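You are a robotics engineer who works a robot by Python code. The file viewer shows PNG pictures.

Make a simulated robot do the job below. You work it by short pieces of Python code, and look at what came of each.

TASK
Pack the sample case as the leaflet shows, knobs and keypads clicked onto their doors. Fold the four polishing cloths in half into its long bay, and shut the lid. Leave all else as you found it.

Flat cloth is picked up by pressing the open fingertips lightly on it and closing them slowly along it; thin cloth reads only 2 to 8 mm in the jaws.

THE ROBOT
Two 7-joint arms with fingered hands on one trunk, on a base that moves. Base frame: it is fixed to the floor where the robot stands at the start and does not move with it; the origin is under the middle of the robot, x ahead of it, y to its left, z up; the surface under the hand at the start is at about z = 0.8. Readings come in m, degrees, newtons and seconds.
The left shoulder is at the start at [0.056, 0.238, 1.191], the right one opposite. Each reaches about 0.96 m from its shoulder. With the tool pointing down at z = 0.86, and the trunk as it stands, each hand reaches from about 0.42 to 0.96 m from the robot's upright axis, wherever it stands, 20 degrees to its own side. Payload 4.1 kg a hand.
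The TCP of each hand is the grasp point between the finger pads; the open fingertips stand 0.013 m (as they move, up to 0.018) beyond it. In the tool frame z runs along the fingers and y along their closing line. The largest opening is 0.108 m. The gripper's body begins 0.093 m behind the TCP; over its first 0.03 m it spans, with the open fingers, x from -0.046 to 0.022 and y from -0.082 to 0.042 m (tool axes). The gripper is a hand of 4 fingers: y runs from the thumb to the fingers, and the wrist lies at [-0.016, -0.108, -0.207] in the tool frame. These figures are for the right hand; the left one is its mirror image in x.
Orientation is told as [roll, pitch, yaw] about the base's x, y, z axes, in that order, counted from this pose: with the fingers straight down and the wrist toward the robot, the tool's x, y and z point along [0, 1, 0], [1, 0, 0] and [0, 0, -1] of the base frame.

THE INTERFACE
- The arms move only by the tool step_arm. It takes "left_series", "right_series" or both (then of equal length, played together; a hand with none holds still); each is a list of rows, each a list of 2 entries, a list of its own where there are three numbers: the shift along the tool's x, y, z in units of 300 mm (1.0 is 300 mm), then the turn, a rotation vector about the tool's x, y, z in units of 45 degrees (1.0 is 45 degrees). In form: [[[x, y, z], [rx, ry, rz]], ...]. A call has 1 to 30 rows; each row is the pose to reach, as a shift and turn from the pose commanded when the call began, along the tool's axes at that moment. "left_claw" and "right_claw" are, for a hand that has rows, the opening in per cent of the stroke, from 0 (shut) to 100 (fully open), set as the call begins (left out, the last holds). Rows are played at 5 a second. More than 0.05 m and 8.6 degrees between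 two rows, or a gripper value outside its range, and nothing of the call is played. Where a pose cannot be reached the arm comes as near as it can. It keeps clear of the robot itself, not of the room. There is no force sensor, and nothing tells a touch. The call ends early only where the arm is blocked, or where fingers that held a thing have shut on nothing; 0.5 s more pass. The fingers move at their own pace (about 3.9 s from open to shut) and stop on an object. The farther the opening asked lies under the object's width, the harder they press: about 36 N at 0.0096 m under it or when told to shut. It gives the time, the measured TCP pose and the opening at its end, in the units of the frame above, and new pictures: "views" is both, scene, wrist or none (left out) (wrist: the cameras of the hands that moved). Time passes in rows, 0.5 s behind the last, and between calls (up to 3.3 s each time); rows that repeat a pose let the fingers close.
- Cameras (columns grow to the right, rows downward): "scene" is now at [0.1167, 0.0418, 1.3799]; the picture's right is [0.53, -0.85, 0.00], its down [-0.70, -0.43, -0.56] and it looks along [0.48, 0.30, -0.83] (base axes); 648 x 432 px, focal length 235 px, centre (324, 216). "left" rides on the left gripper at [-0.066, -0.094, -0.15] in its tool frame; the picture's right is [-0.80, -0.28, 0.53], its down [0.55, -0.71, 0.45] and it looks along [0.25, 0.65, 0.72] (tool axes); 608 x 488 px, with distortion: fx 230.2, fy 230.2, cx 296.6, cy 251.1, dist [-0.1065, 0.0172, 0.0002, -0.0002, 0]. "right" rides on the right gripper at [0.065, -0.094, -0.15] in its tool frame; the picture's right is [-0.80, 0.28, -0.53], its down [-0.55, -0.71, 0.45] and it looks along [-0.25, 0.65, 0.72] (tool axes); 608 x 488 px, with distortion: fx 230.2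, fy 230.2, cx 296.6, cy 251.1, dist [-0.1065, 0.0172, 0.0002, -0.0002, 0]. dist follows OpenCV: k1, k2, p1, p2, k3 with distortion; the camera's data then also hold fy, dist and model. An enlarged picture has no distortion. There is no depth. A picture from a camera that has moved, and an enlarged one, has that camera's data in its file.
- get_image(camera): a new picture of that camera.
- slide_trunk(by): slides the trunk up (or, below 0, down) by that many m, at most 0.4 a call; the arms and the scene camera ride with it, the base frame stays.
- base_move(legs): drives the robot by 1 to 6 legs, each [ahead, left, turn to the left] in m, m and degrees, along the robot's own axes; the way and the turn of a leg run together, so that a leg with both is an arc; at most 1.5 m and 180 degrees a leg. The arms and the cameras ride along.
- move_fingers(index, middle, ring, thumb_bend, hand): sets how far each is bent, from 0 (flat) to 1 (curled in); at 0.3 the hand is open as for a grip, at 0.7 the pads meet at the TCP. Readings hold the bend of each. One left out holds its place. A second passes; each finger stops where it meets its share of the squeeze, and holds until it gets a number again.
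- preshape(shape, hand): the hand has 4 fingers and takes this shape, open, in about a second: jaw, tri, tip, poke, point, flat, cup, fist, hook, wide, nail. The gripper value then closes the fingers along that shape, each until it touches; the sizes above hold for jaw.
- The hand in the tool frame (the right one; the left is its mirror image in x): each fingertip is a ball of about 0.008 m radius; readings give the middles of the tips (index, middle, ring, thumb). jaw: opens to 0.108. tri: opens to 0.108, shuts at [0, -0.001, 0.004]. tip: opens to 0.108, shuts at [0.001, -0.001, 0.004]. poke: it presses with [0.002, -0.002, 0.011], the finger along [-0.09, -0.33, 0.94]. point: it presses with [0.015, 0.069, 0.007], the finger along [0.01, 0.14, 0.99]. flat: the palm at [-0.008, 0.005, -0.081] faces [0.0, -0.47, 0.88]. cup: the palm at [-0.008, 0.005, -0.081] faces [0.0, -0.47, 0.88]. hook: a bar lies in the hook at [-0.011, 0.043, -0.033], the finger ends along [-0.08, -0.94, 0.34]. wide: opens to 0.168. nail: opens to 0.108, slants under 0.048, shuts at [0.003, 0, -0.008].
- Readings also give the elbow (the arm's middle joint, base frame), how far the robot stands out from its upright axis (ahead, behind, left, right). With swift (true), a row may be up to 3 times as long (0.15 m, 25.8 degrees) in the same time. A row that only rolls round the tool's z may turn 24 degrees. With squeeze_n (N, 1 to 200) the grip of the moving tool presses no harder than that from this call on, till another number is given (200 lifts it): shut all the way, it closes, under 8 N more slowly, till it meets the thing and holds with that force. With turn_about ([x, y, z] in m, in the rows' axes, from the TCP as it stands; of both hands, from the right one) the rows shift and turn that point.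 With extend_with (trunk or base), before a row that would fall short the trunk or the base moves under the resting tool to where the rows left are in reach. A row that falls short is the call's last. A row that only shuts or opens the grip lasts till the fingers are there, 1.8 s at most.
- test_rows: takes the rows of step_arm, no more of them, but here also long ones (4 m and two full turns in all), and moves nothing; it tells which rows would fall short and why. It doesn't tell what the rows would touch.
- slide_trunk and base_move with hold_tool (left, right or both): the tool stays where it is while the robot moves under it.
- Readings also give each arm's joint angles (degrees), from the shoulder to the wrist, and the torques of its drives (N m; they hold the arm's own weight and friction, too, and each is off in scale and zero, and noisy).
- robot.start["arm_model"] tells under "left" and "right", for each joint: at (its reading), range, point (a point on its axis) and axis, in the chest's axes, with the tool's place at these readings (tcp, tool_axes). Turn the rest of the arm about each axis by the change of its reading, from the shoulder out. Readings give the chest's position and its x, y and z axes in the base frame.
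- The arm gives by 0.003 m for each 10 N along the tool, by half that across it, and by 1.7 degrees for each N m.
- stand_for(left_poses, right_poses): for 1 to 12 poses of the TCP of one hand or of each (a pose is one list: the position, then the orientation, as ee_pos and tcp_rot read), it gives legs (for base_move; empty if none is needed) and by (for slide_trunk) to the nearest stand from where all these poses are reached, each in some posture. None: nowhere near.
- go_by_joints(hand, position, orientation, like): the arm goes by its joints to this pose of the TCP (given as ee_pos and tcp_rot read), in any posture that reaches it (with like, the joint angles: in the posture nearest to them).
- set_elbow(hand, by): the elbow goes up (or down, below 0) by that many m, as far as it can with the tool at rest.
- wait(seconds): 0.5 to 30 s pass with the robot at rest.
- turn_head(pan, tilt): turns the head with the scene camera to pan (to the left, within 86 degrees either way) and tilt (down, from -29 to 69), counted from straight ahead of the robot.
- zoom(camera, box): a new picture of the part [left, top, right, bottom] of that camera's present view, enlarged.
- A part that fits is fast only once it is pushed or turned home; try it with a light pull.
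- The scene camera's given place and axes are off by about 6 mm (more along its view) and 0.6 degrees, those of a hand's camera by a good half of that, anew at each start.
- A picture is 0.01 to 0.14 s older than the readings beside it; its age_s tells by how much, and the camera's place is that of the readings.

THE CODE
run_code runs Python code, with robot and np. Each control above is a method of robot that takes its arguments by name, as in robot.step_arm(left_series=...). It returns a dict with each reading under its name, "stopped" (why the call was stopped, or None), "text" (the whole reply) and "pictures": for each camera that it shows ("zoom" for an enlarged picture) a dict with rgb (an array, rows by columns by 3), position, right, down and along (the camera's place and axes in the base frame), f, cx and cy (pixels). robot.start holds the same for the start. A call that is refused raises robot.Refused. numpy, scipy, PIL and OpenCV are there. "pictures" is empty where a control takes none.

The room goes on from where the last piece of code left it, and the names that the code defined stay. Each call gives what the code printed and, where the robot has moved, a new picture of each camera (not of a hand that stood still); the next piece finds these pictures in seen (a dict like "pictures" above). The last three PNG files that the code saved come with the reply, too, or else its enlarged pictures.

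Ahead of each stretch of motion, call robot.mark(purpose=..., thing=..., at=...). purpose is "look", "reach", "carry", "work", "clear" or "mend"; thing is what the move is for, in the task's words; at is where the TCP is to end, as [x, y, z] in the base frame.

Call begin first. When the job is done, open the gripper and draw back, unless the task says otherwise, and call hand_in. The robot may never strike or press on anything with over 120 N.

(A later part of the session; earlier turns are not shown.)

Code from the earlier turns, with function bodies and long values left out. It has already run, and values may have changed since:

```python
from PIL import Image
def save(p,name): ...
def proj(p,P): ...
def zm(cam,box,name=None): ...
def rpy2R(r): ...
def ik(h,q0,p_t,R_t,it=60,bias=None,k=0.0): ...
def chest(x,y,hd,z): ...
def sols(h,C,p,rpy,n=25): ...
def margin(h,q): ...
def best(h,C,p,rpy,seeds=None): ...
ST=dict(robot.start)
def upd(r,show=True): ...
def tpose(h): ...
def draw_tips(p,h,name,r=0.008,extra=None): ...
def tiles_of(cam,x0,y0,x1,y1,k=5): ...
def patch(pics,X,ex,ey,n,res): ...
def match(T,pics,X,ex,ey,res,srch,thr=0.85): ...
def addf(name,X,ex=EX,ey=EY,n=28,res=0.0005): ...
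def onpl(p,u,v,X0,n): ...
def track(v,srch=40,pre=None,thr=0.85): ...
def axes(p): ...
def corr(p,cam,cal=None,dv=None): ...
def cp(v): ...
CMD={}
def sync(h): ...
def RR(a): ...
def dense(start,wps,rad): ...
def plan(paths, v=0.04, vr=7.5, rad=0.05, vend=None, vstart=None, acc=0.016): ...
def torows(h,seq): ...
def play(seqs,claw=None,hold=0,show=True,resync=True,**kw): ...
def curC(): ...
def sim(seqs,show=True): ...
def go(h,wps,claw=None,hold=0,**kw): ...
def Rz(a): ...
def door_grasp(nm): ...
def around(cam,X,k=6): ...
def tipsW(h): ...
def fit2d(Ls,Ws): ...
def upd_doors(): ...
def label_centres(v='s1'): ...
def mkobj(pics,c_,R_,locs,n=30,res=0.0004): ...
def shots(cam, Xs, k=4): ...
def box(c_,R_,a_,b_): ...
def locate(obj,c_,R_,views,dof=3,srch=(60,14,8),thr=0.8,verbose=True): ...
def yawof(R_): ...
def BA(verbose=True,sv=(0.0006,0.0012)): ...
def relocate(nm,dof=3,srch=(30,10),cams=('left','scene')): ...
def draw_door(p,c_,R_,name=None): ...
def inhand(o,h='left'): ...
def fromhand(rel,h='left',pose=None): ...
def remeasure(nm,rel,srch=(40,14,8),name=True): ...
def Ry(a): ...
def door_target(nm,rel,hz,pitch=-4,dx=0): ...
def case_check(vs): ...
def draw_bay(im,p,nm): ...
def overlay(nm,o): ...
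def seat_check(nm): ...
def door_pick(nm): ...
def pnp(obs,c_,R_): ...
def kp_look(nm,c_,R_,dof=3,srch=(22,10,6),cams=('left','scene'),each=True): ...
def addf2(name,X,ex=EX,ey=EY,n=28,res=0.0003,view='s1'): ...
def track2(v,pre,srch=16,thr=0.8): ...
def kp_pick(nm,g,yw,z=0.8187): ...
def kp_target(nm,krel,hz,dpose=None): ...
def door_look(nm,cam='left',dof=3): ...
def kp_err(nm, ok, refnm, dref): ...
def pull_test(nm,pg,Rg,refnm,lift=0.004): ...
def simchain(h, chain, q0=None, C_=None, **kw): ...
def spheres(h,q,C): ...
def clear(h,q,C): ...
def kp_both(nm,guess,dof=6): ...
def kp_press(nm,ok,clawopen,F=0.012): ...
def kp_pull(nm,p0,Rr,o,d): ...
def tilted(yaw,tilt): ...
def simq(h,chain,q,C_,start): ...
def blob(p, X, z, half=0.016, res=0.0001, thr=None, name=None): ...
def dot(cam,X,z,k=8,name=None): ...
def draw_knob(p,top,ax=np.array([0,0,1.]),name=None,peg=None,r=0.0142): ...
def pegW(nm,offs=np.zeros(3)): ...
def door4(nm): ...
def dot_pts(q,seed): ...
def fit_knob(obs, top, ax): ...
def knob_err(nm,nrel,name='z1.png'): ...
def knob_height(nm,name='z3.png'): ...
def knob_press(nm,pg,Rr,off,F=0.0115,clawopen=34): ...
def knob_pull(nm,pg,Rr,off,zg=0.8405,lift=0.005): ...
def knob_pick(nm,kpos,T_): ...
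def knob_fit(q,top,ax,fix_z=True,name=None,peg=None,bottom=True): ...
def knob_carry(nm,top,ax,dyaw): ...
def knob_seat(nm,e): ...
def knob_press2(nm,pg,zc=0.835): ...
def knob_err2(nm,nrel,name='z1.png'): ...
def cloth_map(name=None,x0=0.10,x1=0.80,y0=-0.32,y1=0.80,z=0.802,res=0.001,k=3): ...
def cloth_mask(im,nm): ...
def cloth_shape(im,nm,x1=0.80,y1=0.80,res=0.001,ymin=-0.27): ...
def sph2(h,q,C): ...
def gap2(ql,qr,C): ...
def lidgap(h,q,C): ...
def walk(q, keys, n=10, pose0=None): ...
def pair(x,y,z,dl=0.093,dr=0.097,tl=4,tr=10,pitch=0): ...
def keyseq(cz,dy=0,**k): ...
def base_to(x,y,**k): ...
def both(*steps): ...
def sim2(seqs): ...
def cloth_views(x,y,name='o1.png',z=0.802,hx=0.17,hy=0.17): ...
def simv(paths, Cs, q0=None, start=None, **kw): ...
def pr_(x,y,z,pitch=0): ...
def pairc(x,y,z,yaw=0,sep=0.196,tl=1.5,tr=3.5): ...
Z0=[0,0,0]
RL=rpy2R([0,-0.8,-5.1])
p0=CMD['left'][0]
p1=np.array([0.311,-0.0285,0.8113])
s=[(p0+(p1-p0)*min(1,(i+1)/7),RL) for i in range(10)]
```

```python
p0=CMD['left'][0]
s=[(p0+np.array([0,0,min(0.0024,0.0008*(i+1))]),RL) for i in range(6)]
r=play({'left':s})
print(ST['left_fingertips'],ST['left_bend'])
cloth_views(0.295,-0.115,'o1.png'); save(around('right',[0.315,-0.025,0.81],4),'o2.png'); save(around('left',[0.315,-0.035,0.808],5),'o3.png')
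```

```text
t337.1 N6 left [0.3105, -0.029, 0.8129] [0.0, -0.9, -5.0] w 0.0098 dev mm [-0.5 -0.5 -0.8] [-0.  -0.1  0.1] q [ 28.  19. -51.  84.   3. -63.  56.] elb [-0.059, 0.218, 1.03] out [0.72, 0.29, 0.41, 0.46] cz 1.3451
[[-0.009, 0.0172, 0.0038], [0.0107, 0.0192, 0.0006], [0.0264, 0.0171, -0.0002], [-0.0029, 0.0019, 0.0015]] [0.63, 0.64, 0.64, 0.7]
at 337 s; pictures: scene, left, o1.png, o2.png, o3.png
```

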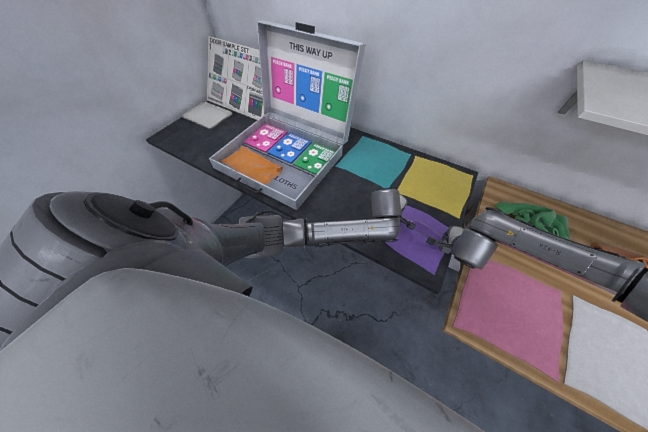

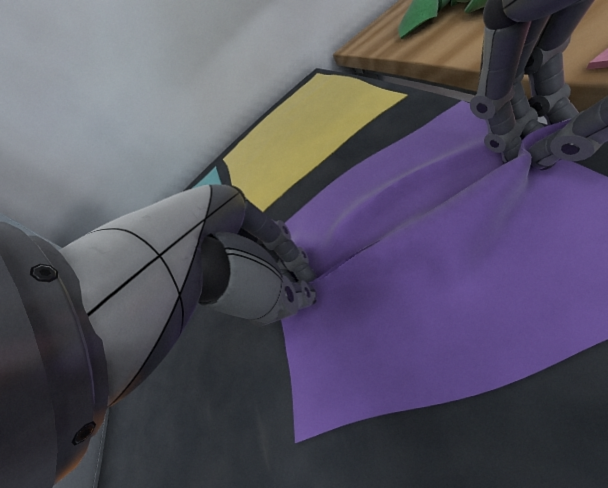

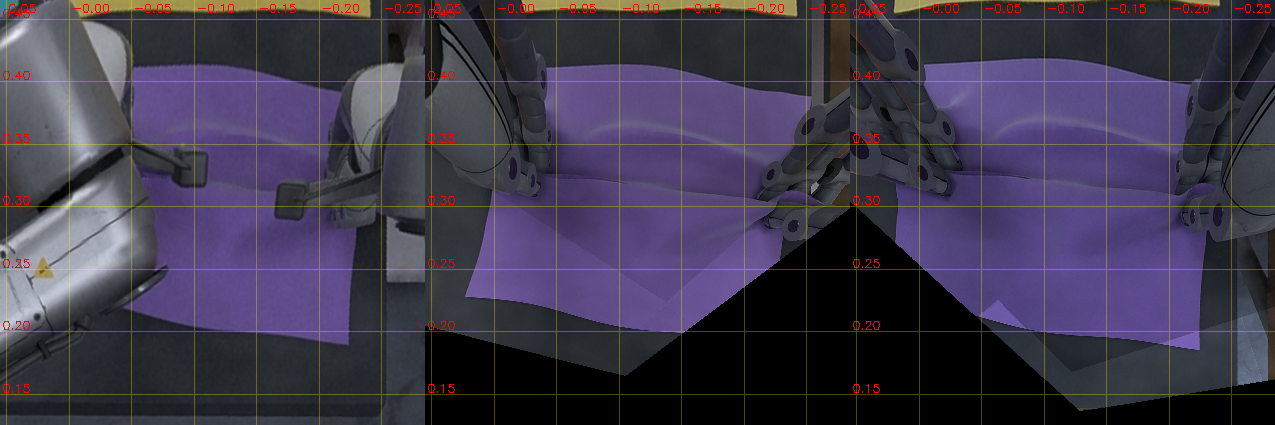

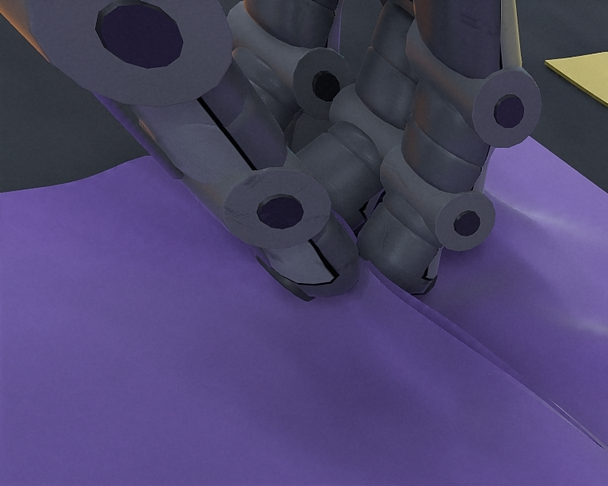

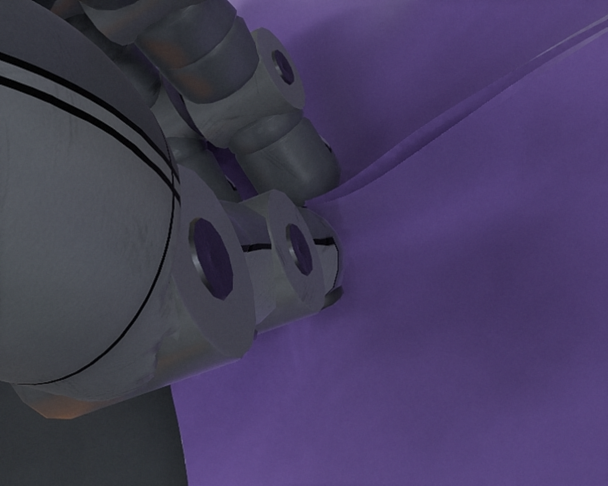

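```python
robot.mark(purpose='carry',thing='purple polishing cloth',at=[0.292,-0.027,0.875])
A=pairc(0.292,-0.123,0.875,-1.5,sep=0.192,tl=2.5,tr=4)
s=plan({h:[(CMD[h][0]+[0,0,0.02],CMD[h][1],0.008),(A[h][0],A[h][1],0.012)] for h in A},acc=0.003,rad=0.015,vstart=0.003)
if sim2(s): r=play(s,claw=0,squeeze_n=25)
print(ST['left_fingertips'],ST['right_fingertips'])
save(zm('right',[0,60,340,333]),'o1.png'); save(zm('left',[250,90,608,377]),'o2.png')
```

```text
sim N 8 L [ 29.  21. -49.  96.   6. -74.  56.] 41 R [  65.   41.  -86.   90. -146.   56.  -99.] 13 gap 0.027 lid 0.351
every row is in reach
left fingertips at the last pose, as now bent (base frame): [[0.31, -0.037, 0.869], [0.314, -0.018, 0.872], [0.313, -0.001, 0.873], [0.296, -0.03, 0.872]]
right fingertips at the last pose, as now bent (base frame): [[0.307, -0.21, 0.871], [0.306, -0.228, 0.872], [0.306, -0.246, 0.875], [0.294, -0.215, 0.878]]
t339.2 N8 left [0.2939, -0.0265, 0.8728] [0.0, -0.1, -4.0] w 0.0097 dev mm [-0.6  0.5 -2.2] [-0.  -0.1  0. ] q [ 28.  22. -49.  96.   5. -74.  56.] elb [-0.056, 0.234, 1.037] out [0.7, 0.29, 0.42, 0.48] cz 1.3453
t339.2 N8 right [0.2895, -0.2196, 0.8747] [0.0, 0.1, 2.3] w 0.0154 dev mm [ 0.  -0.6 -0.3] [-0.   0.1 -0.2] q [  65.   41.  -86.   91. -146.   57.  -98.] elb [0.073, -0.51, 1.251] out [0.7, 0.29, 0.42, 0.48] cz 1.3453
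[[-0.009, 0.0172, 0.0038], [0.0107, 0.0192, 0.0006], [0.0264, 0.0171, -0.0002], [-0.0029, 0.0019, 0.0015]] [[0.0079, 0.0177, 0.0041], [-0.01, 0.0156, 0.0028], [-0.0266, 0.015, 0.0011], [0.0042, 0.004, -0.0026]]
at 339 s; pictures: scene, right, left, o1.png, o2.png
```

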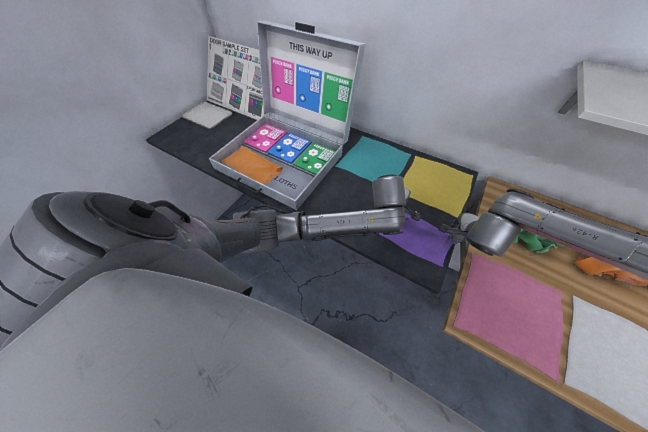

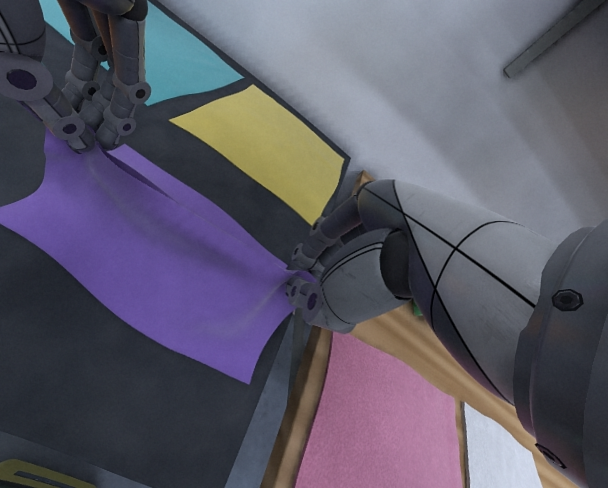

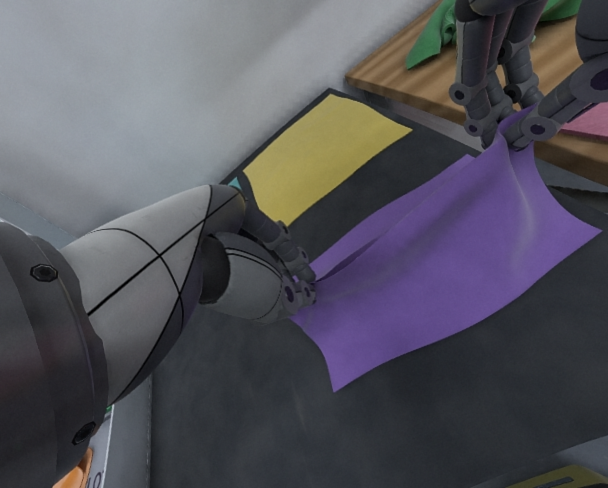

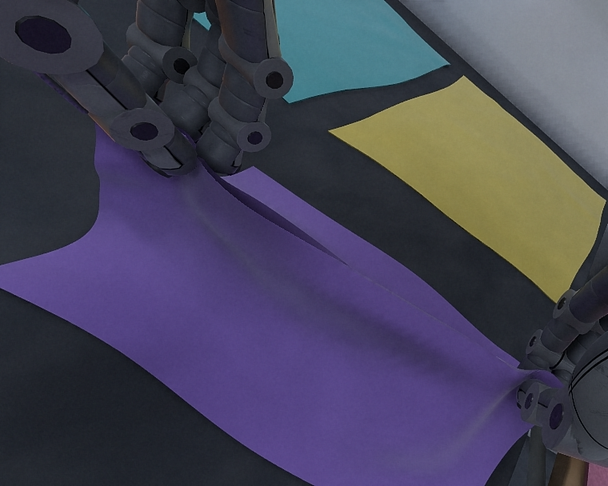

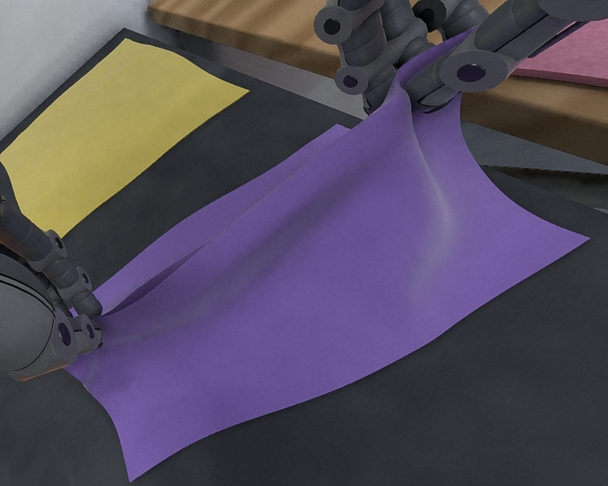

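```python
robot.mark(purpose='carry',thing='purple polishing cloth',at=[0.175,-0.027,1.0])
def pp(x,y,z): return pairc(x,y,z,0,sep=0.192,tl=2.5,tr=4.5)
s=plan(both((pp(0.28,-0.123,0.95),Z0,0.02),(pp(0.175,-0.123,1.0),Z0,0.025)),acc=0.004,rad=0.04)
if sim2(s): r=play(s)
print(ST['left_fingertips'],ST['right_fingertips'])
pl=zm('left',[260,110,600,383]); pr=zm('right',[20,100,360,373]); save(pl,'o1.png'); save(pr,'o2.png')
ps=around('scene',[0.18,-0.123,0.93],5); save(ps,'o3.png')
```

```text
sim N 12 L [  25.   23.  -49.  128.    4. -104.   59.] 11 R [  72.   52.  -83.  123. -141.   75.  -90.] 19 gap 0.029 lid 0.369
every row is in reach
left fingertips at the last pose, as now bent (base frame): [[0.191, -0.036, 0.994], [0.194, -0.017, 0.997], [0.193, 0.0, 0.998], [0.176, -0.029, 0.997]]
right fingertips at the last pose, as now bent (base frame): [[0.193, -0.21, 0.996], [0.192, -0.228, 0.997], [0.192, -0.245, 1.0], [0.179, -0.215, 1.003]]
t342.1 N12 left [0.1748, -0.0271, 0.9983] [-0.1, 0.2, -2.7] w 0.0097 dev mm [-0.2 -0.1 -1.7] [-0.1  0.2 -0.2] q [  26.   23.  -49.  129.    4. -104.   59.] elb [-0.075, 0.247, 1.03] out [0.58, 0.29, 0.43, 0.52] cz 1.3448
t342.1 N12 right [0.1745, -0.2192, 1.0001] [0.2, 0.0, 4.5] w 0.0154 dev mm [-0.5 -0.2  0.1] [ 0.2  0.  -0. ] q [  72.   52.  -83.  123. -141.   75.  -90.] elb [0.06, -0.558, 1.323] out [0.58, 0.29, 0.43, 0.52] cz 1.3448
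[[-0.009, 0.0172, 0.0038], [0.0107, 0.0192, 0.0006], [0.0264, 0.0171, -0.0002], [-0.0029, 0.0019, 0.0015]] [[0.0079, 0.0177, 0.0041], [-0.01, 0.0156, 0.0028], [-0.0266, 0.015, 0.0011], [0.0042, 0.004, -0.0026]]
at 343 s; pictures: scene, right, left, o1.png, o2.png, o3.png
```

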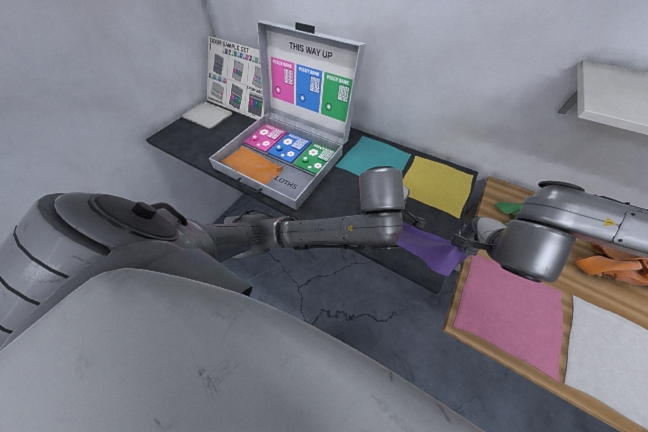

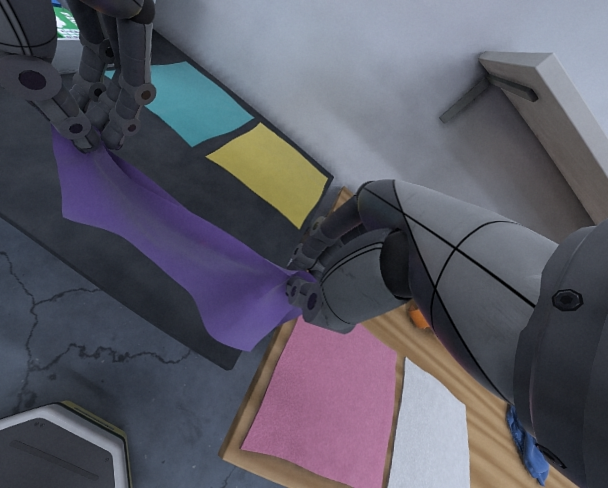

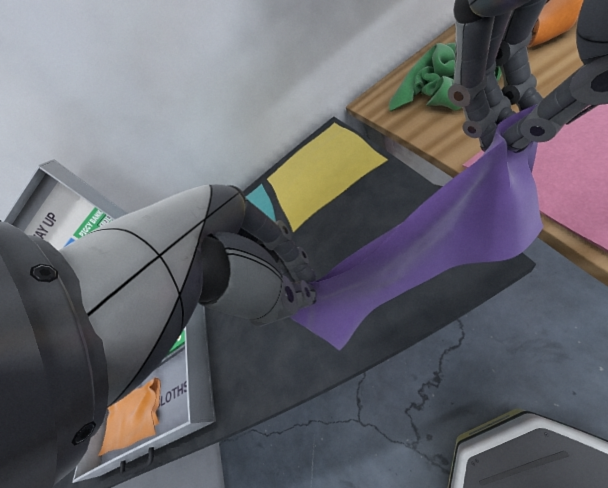

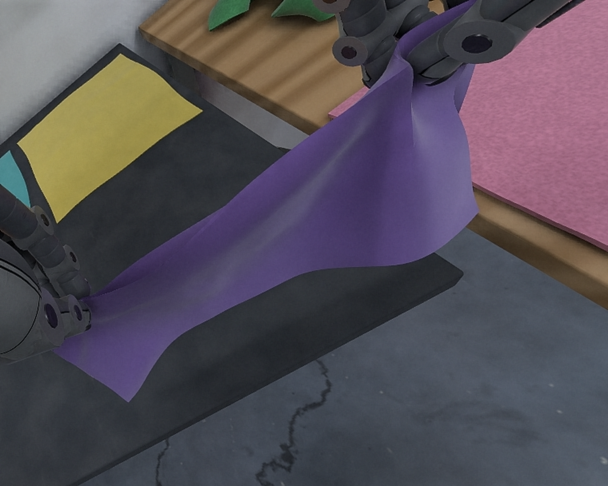

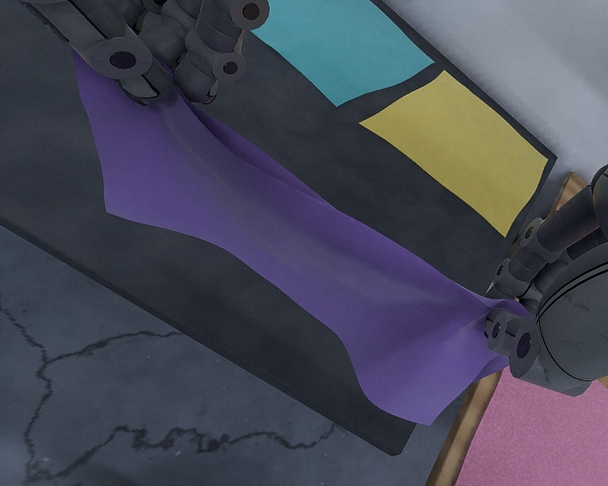

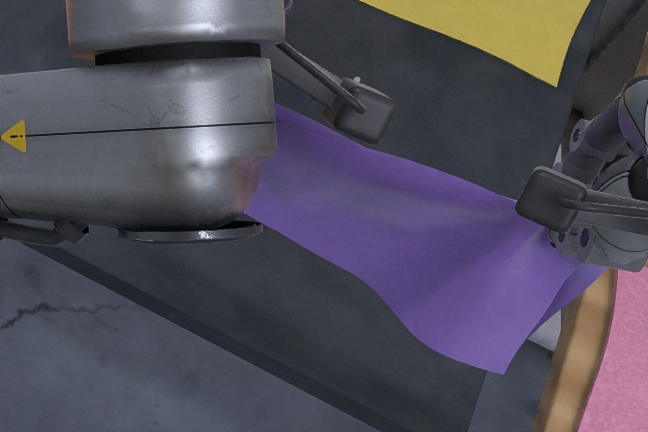

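```python
robot.mark(purpose='carry',thing='purple polishing cloth',at=[0.175,0.546,1.0])
r=base_to(-0.338,0.456)
cloth_views(0.27,0.50,'o1.png',z=0.855,hx=0.15,hy=0.25)
```

```text
t 346.3 stopped None base [-0.3503, 0.4481, 1.1] out [0.58, 0.29, 0.43, 0.52] chest [-0.3455, 0.4468, 1.3448]
  left [0.1635, 0.5405, 0.9982] [-0.1, 0.3, -0.8] w 0.0097 q [25.5, 23.2, -49.1, 128.6, 4.1, -104.3, 59.0] elb [-0.095, 0.807, 1.03]
  right [0.17, 0.3486, 0.9996] [0.1, 0.1, 6.5] w 0.0154 q [72.1, 52.3, -82.7, 122.8, -141.0, 74.9, -89.8] elb [0.066, 0.006, 1.323]
at 347 s; pictures: scene, right, left, o1.png
```

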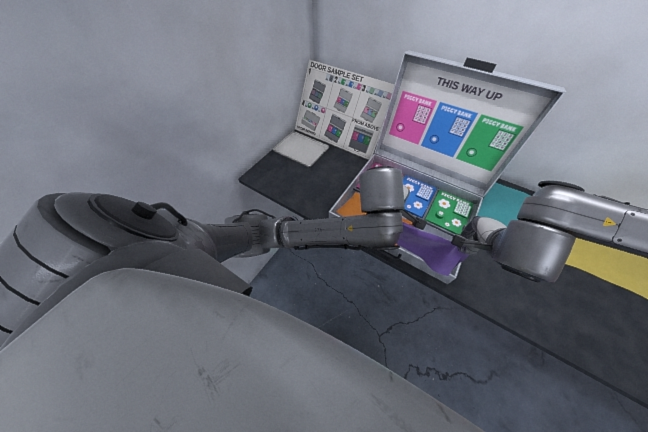

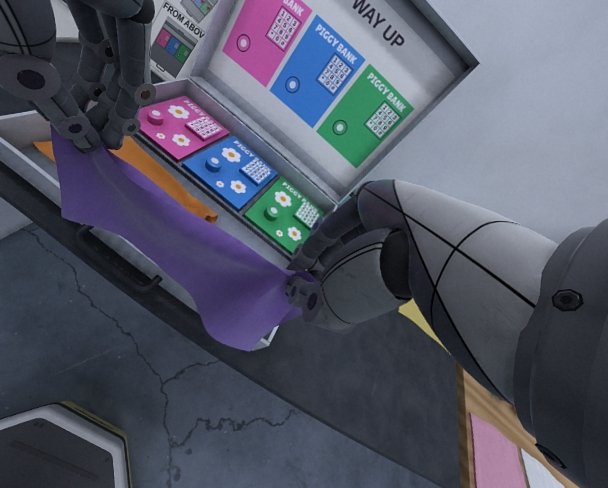

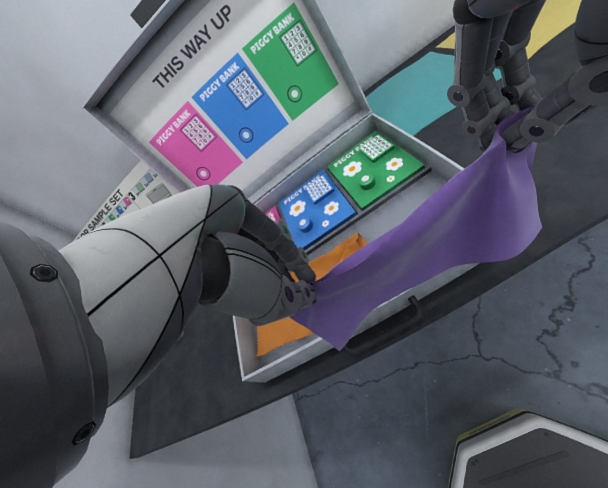

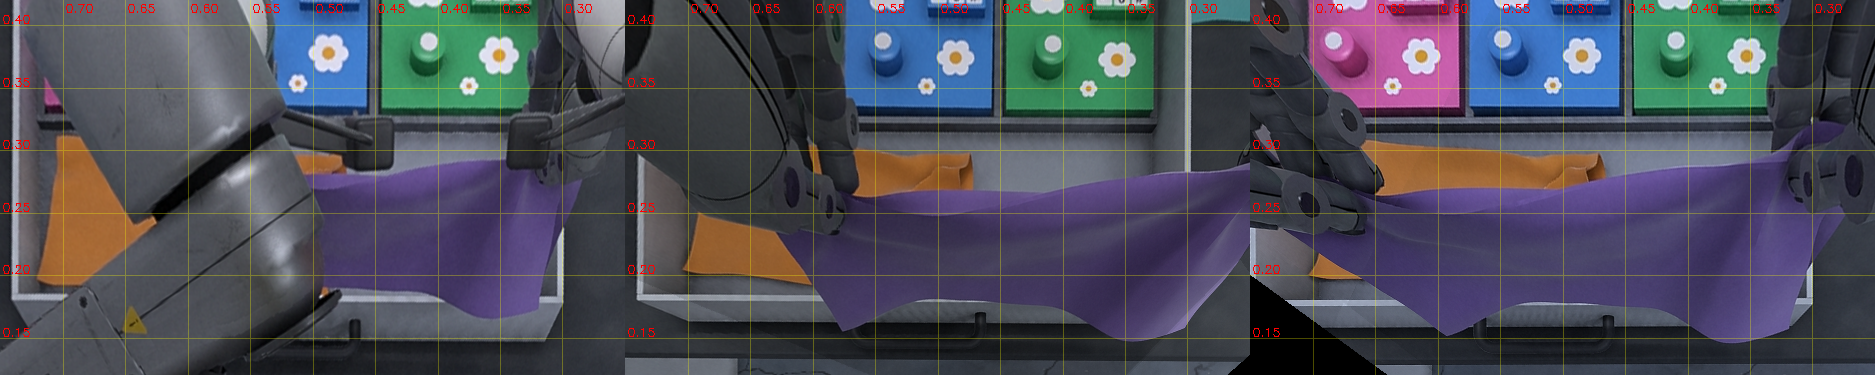

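```python
robot.mark(purpose='carry',thing='purple polishing cloth',at=[0.30,0.548,0.827])
s=plan(both((pp(0.172,0.45,0.955),Z0,0.02),(pp(0.27,0.452,0.846),Z0,0.018),(pp(0.301,0.452,0.827),Z0,0.01)),acc=0.004,rad=0.03)
if sim2(s): r=play(s)
cloth_views(0.27,0.46,'o1.png',z=0.808,hx=0.14,hy=0.19)
```

```text
sim N 17 L [ 29.  20. -51.  86.   5. -65.  57.] 13 R [  63.   36.  -88.   80. -147.   51. -100.] 15 gap 0.03 lid 0.202
every row is in reach
left fingertips at the last pose, as now bent (base frame): [[0.318, 0.539, 0.823], [0.32, 0.557, 0.826], [0.319, 0.575, 0.827], [0.303, 0.545, 0.826]]
right fingertips at the last pose, as now bent (base frame): [[0.319, 0.365, 0.823], [0.318, 0.347, 0.824], [0.318, 0.33, 0.827], [0.305, 0.36, 0.83]]
t350.6 N17 left [0.3014, 0.548, 0.8274] [0.0, 0.0, -2.3] w 0.0097 dev mm [0.4 0.  0.4] [0.  0.  0.2] q [ 29.  20. -50.  86.   5. -66.  56.] elb [-0.074, 0.7819, 1.034] out [0.72, 0.29, 0.41, 0.46] cz 1.3447
t350.6 N17 right [0.3013, 0.3557, 0.8266] [0.1, 0.1, 4.6] w 0.0154 dev mm [ 0.3 -0.3 -0.4] [0.1 0.1 0.1] q [  63.   36.  -88.   81. -147.   50.  -99.] elb [0.079, 0.078, 1.225] out [0.72, 0.29, 0.41, 0.46] cz 1.3447
at 351 s; pictures: scene, right, left, o1.png
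```

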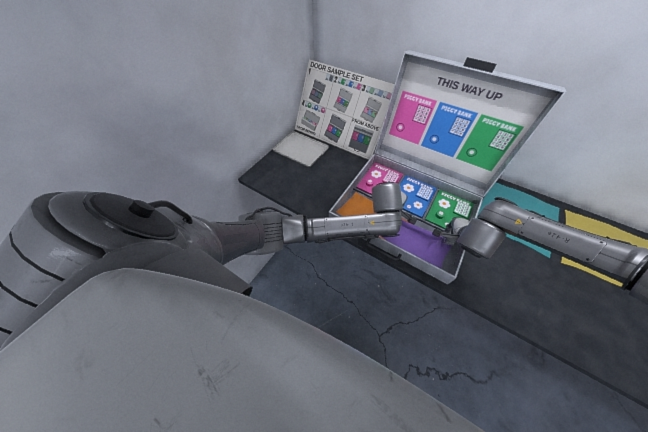

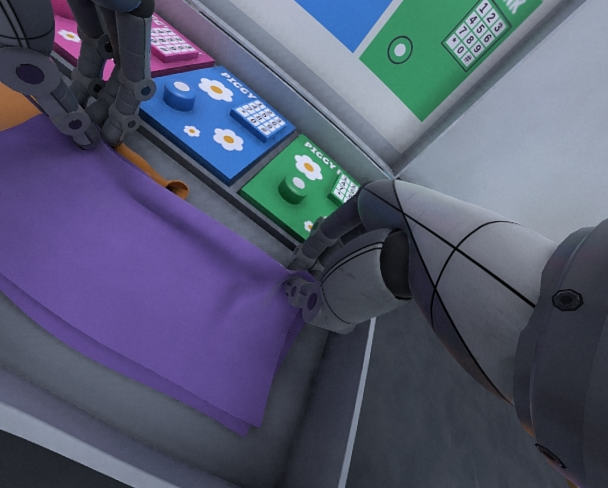

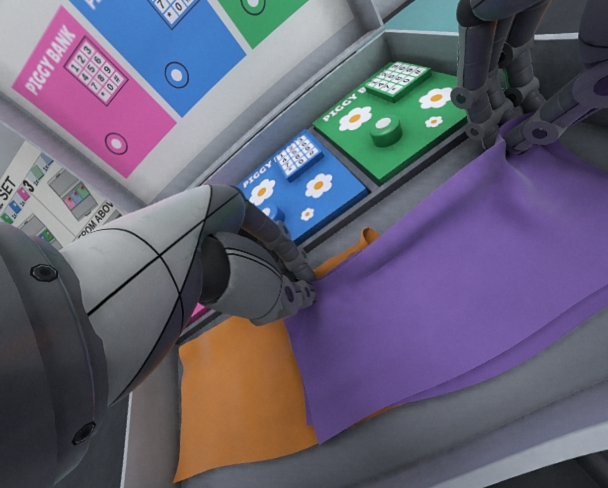

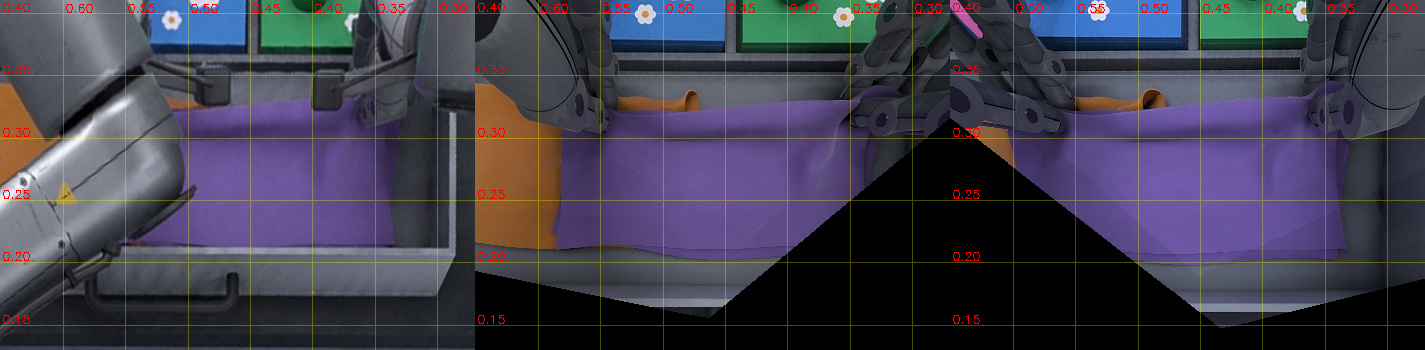

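```python
robot.mark(purpose='clear',thing='purple polishing cloth',at=[0.30,0.548,0.905])
s=plan(both((pp(0.309,0.452,0.852),Z0,0.01),(pp(0.305,0.452,0.905),Z0,0.02)),acc=0.004,rad=0.02,vstart=0.003)
s={h:[CMD[h]]*3+v for h,v in s.items()}
r=play(s,claw=48)
cloth_views(0.27,0.46,'o1.png',z=0.808,hx=0.14,hy=0.19)
```

```text
t354.1 N11 left [0.3046, 0.5479, 0.9054] [0.0, -0.1, -2.3] w 0.0509 dev mm [-0.4 -0.1  0.4] [-0.  -0.1  0.2] q [ 32.  22. -48.  97.   9. -77.  54.] elb [-0.054, 0.794, 1.053] out [0.73, 0.29, 0.42, 0.48] cz 1.3453
t354.1 N11 right [0.3054, 0.3561, 0.9053] [0.1, 0.0, 4.7] w 0.0518 dev mm [0.4 0.1 0.3] [0.1 0.  0.2] q [  69.   42.  -86.   89. -141.   56. -101.] elb [0.086, 0.059, 1.276] out [0.73, 0.29, 0.42, 0.48] cz 1.3453
at 354 s; pictures: scene, right, left, o1.png
```

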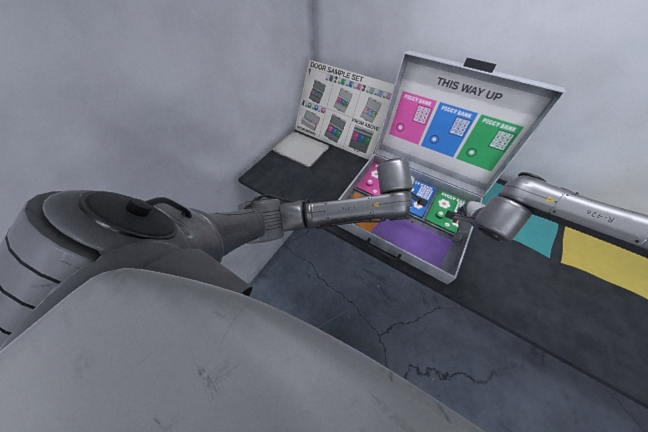

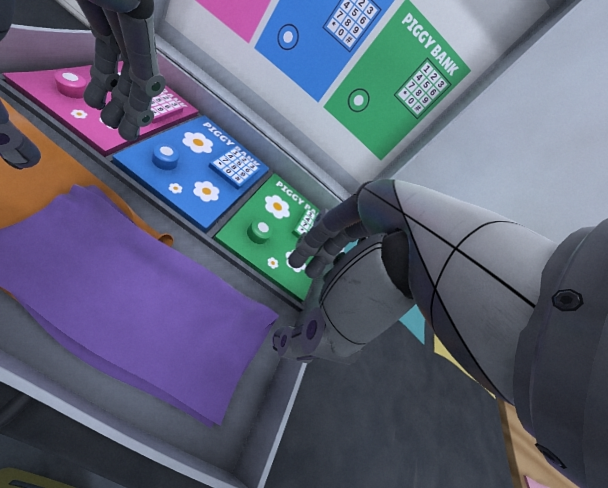

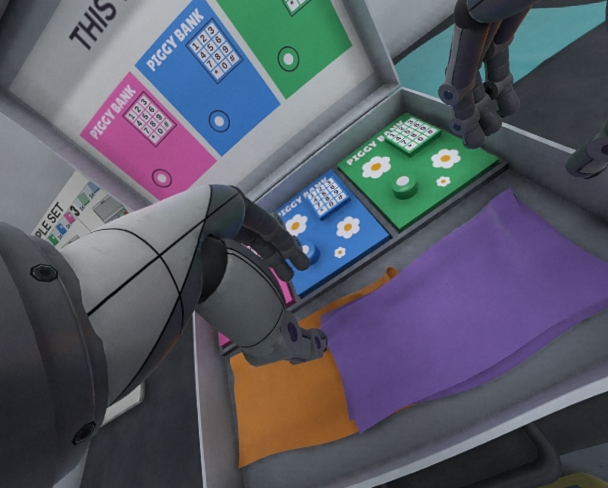

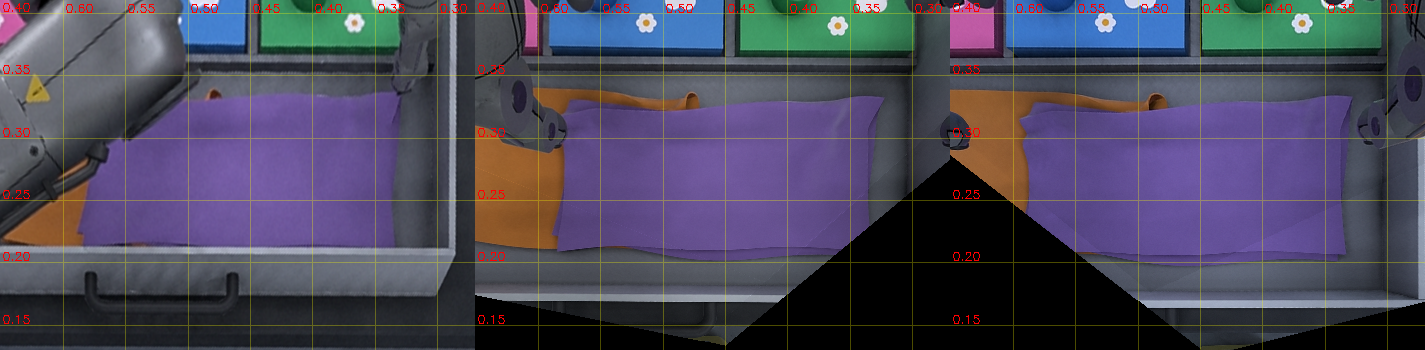

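```python
def pairg(x,y,z,yaw=0,sep=0.196,tl=1.5,tr=3.5,pl=-0.9,pr=0):
    u=Rz(yaw)@np.array([0,1.,0]); c=np.array([x,y,z])
    return {'left':(c+u*sep/2,rpy2R([0,pl,yaw-tl])),'right':(c-u*sep/2,rpy2R([0,pr,yaw+tr]))}
for bx,by in((-0.20,0.135),(-0.17,0.135)):
  for yc,sep,tl,tr in((0.149,0.184,5,5.5),(0.152,0.19,4,4)):
    G=pairg(0.574,yc,0.812,-2.4,sep,tl,tr); U=pairg(bx+0.51,yc,1.0,0,sep,tl,tr,0)
    print(bx,yc,G['left'][0].round(3),G['right'][0].round(3))
    simv([both((G,[0,0,0.04]),(G,Z0)),both((G,[-0.005,-0.005,0.13]),(U,Z0))],[(bx,by),None])
```

```text
-0.2 0.149 [0.578 0.241 0.812] [0.57  0.057 0.812]
from [0.45  0.236 0.905] N 7 L [ 46.  12. -51.  50.  19. -44.  43.] 35 R [  65.   21.  -85.   39. -125.   34. -129.] 24 gap 0.028 lid 0.004
from [0.578 0.241 0.812] N 12 L [  26.   28.  -49.  130.    9. -100.   58.] 14 R [  76.   48.  -86.  122. -140.   77.  -85.] 22 gap 0.028 lid 0.006
-0.2 0.152 [0.578 0.247 0.812] [0.57  0.057 0.812]
from [0.45  0.236 0.905] N 7 L [ 45.  13. -51.  50.  19. -44.  44.] 36 R [  65.   20.  -85.   39. -127.   35. -126.] 24 gap 0.03 lid -0.001
from [0.578 0.247 0.812] N 12 L [  25.   29.  -49.  130.    8. -100.   58.] 14 R [  76.   47.  -86.  122. -140.   78.  -83.] 22 gap 0.029 lid 0.001
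-0.17 0.149 [0.578 0.241 0.812] [0.57  0.057 0.812]
from [0.48  0.236 0.905] N 6 L [ 41.  15. -51.  60.  15. -49.  46.] 38 R [  65.   25.  -87.   51. -133.   38. -117.] 24 gap 0.028 lid 0.004
from [0.578 0.241 0.812] N 11 L [  26.   28.  -49.  130.    9. -100.   58.] 14 R [  75.   48.  -86.  122. -141.   77.  -85.] 22 gap 0.028 lid 0.006
-0.17 0.152 [0.578 0.247 0.812] [0.57  0.057 0.812]
from [0.48  0.236 0.905] N 6 L [ 41.  16. -50.  60.  15. -49.  47.] 39 R [  65.   25.  -86.   51. -134.   39. -115.] 24 gap 0.03 lid -0.001
from [0.578 0.247 0.812] N 11 L [  25.   29.  -49.  130.    8. -100.   58.] 14 R [  75.   47.  -85.  122. -141.   78.  -84.] 22 gap 0.029 lid 0.001
at 354 s; pictures: none, as the robot has not moved
```

```python
robot.mark(purpose='reach',thing='teal polishing cloth',at=[0.45,0.23,0.905])
r=base_to(-0.200,0.130)
cloth_views(0.578,0.16,'o1.png')
```

```text
t 356.8 stopped None base [-0.2071, 0.1324, 1.2] out [0.73, 0.29, 0.42, 0.48] chest [-0.1982, 0.131, 1.3453]
  left [0.4516, 0.2308, 0.9052] [0.0, 0.0, -2.4] w 0.0509 q [32.3, 22.1, -47.6, 96.6, 9.2, -76.9, 54.4] elb [0.093, 0.478, 1.053]
  right [0.4515, 0.0389, 0.9048] [0.1, 0.1, 4.5] w 0.0518 q [69.1, 41.7, -86.4, 89.4, -140.6, 55.5, -101.1] elb [0.232, -0.257, 1.276]
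at 357 s; pictures: scene, right, left, o1.png
```

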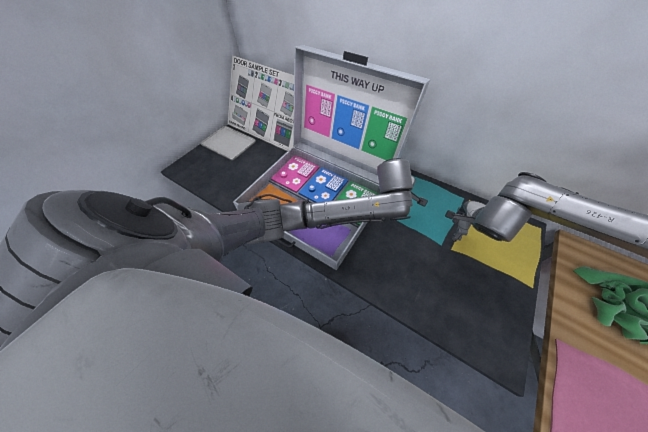

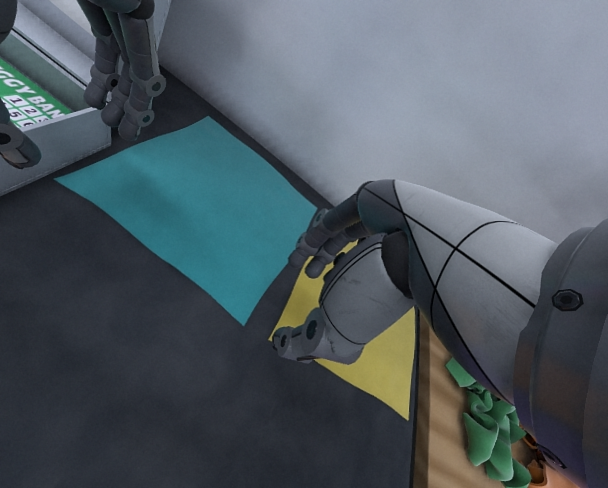

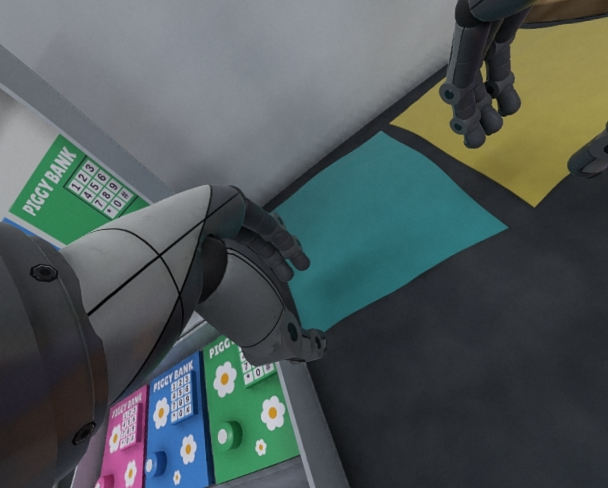

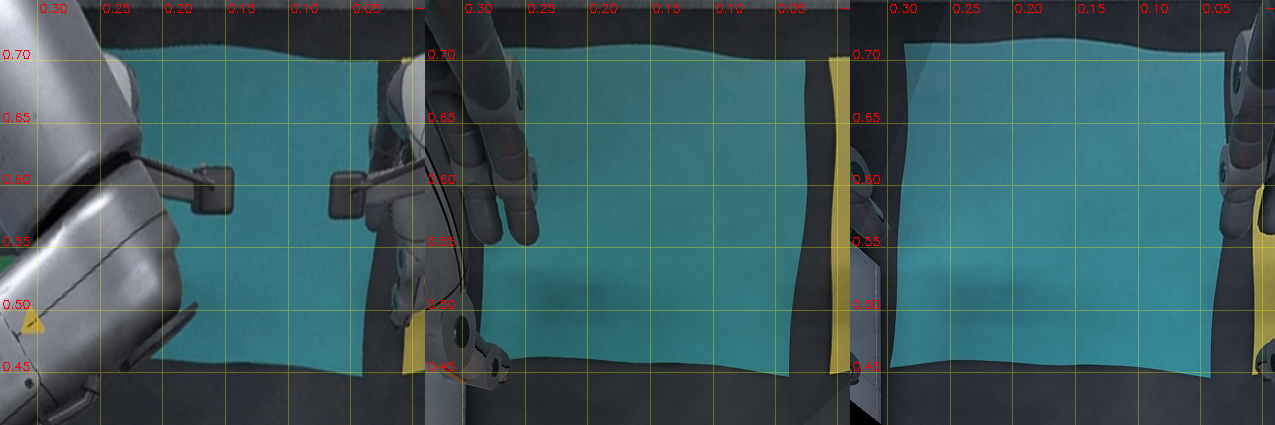

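```python
from PIL import ImageDraw
def overlay(p,lines,name):
    im=Image.fromarray(np.asarray(p['rgb']).astype(np.uint8)); d=ImageDraw.Draw(im)
    for L,c in lines:
        for X in L:
            u,v=proj(p,X); d.ellipse([u-1.5,v-1.5,u+1.5,v+1.5],fill=c)
    im.save(name)
zs=np.arange(0.86,1.22,0.02)
rim=lambda y:[[0.545+0.21*(z-0.856),y,z] for z in zs]
L=[(rim(0.299),'red'),(rim(0.745),'red'),([[x,0.299,0.855] for x in np.arange(0.176,0.541,0.02)],'yellow')]
overlay(corr(zm('scene',[280,30,460,190]),'scene'),L,'o1.png')
overlay(corr(zm('left',[0,20,260,229]),'left'),L,'o2.png')
overlay(corr(zm('right',[0,0,220,176]),'right'),L,'o3.png')
```

```text
at 357 s; pictures: o1.png, o2.png, o3.png
```

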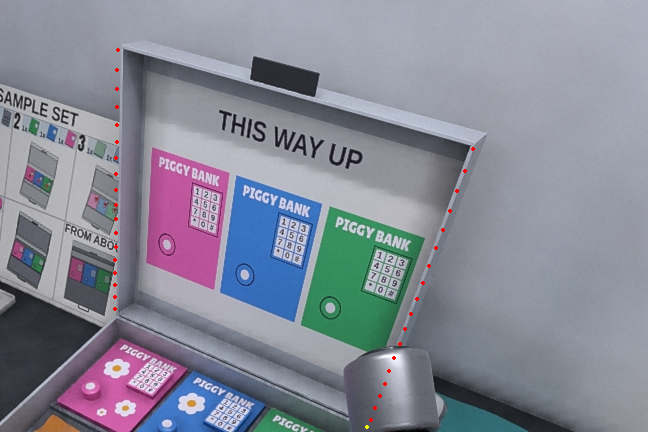

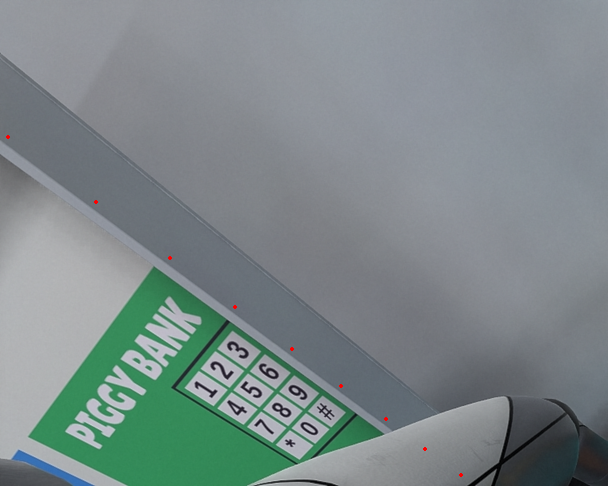

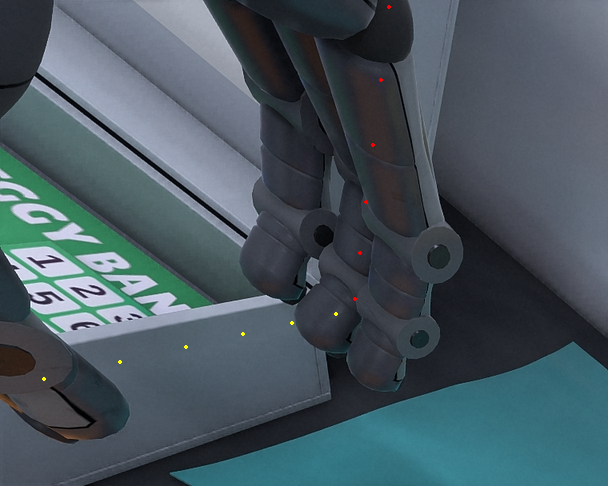

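```python
GP=pairg(0.5775,0.1455,0.812,-3.2,0.185,5,5,-0.9,-0.1)
print({h:GP[h][0].round(4) for h in GP})
robot.mark(purpose='reach',thing='teal polishing cloth',at=GP['left'][0].round(3).tolist())
s=plan(both((GP,[-0.004,-0.003,0.035],0.028),(GP,Z0,0.008)),acc=0.005,rad=0.03,vend=0.002)
if sim2(s):
    r=play(s,hold=1)
    print(ST['left_fingertips'],ST['right_fingertips'])
```

```text
{'left': array([0.5827, 0.2379, 0.812 ]), 'right': array([0.5723, 0.0531, 0.812 ])}
sim N 13 L [ 46.  12. -51.  48.  21. -43.  42.] 35 R [  65.   21.  -85.   39. -127.   35. -126.] 24 gap 0.028 lid 0.006
every row is in reach
left fingertips at the last pose, as now bent (base frame): [[0.615, 0.225, 0.809], [0.617, 0.244, 0.808], [0.62, 0.261, 0.813], [0.549, 0.247, 0.809]]
right fingertips at the last pose, as now bent (base frame): [[0.605, 0.064, 0.808], [0.607, 0.046, 0.809], [0.607, 0.027, 0.813], [0.538, 0.05, 0.81]]
t359.8 N14 left [0.5828, 0.2386, 0.8137] [0.0, -0.7, -8.3] w 0.0512 dev mm [0.1 0.7 1.7] [ 0.   0.2 -0.1] q [ 46.  12. -50.  50.  20. -44.  41.] elb [0.164, 0.395, 1.098] out [0.86, 0.29, 0.34, 0.36] cz 1.3454
t359.8 N14 right [0.5734, 0.0537, 0.8138] [0.1, -0.2, 1.8] w 0.0521 dev mm [1.1 0.6 1.8] [ 0.1 -0.1  0. ] q [  65.   21.  -85.   40. -127.   35. -126.] elb [0.24, -0.138, 1.205] out [0.86, 0.29, 0.34, 0.36] cz 1.3454
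[[-0.0093, 0.0337, 0.0048], [0.0099, 0.0337, 0.0038], [0.0275, 0.0337, 0.0], [0.0029, -0.0335, 0.0027]] [[0.0082, 0.0332, 0.0042], [-0.0093, 0.0337, 0.004], [-0.0281, 0.0337, -0.0001], [-0.0027, -0.0342, 0.0041]]
at 360 s; pictures: scene, right, left
```

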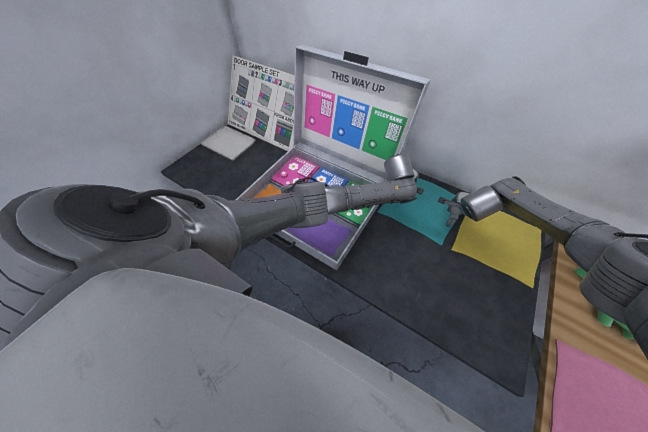

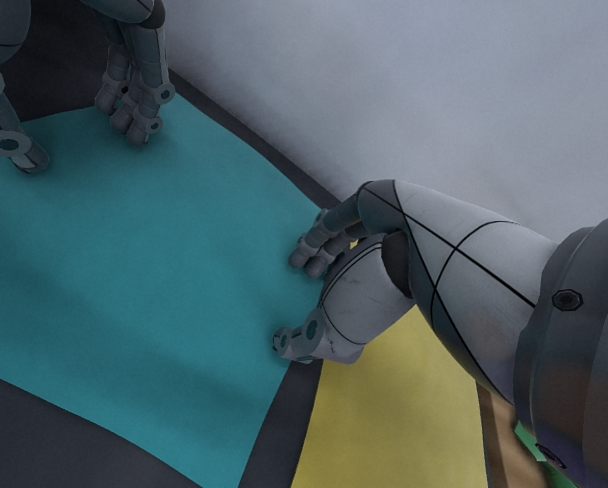

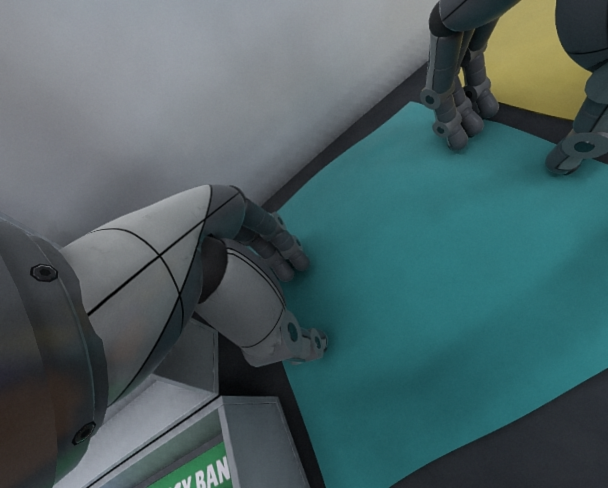

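```python
robot.mark(purpose='work',thing='teal polishing cloth',at=GP['left'][0].round(3).tolist())
s={h:[(CMD[h][0]+[0,0,dz],CMD[h][1]) for dz in(0,0.0004,0.0008,0.0012)] for h in GP}
r=play(s,claw=0,squeeze_n=25)
print(ST['left_fingertips'],ST['right_fingertips'])
cloth_views(0.578,0.16,'o1.png'); save(around('right',[0.59,0.238,0.81],4),'o2.png'); save(around('left',[0.58,0.053,0.81],4),'o3.png')
```

```text
STOPPED stopped in row 4 (left hand): the held thing left the tool; the commanded pose is now the measured one
t363.2 N4 left [0.5831, 0.2387, 0.8125] [0.0, -0.7, -8.3] w 0.0 dev mm [0. 0. 0.] [0. 0. 0.] q [ 46.  12. -50.  49.  20. -44.  41.] elb [0.164, 0.394, 1.098] out [0.84, 0.29, 0.34, 0.36] cz 1.3453
t363.2 N4 right [0.574, 0.0536, 0.8149] [0.2, -0.2, 1.8] w 0.0024 dev mm [0. 0. 0.] [0. 0. 0.] q [  65.   22.  -85.   40. -127.   35. -126.] elb [0.241, -0.139, 1.206] out [0.84, 0.29, 0.34, 0.36] cz 1.3453
[[-0.0091, -0.0023, 0.0032], [0.0114, -0.0057, 0.0015], [0.0263, 0.0002, -0.0002], [-0.001, -0.008, -0.0003]] [[0.0087, 0.0063, 0.0025], [-0.0103, 0.0029, 0.0047], [-0.0269, 0.0036, 0.001], [0.002, -0.0028, 0.001]]
at 364 s; pictures: scene, right, left, o1.png, o2.png, o3.png
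```

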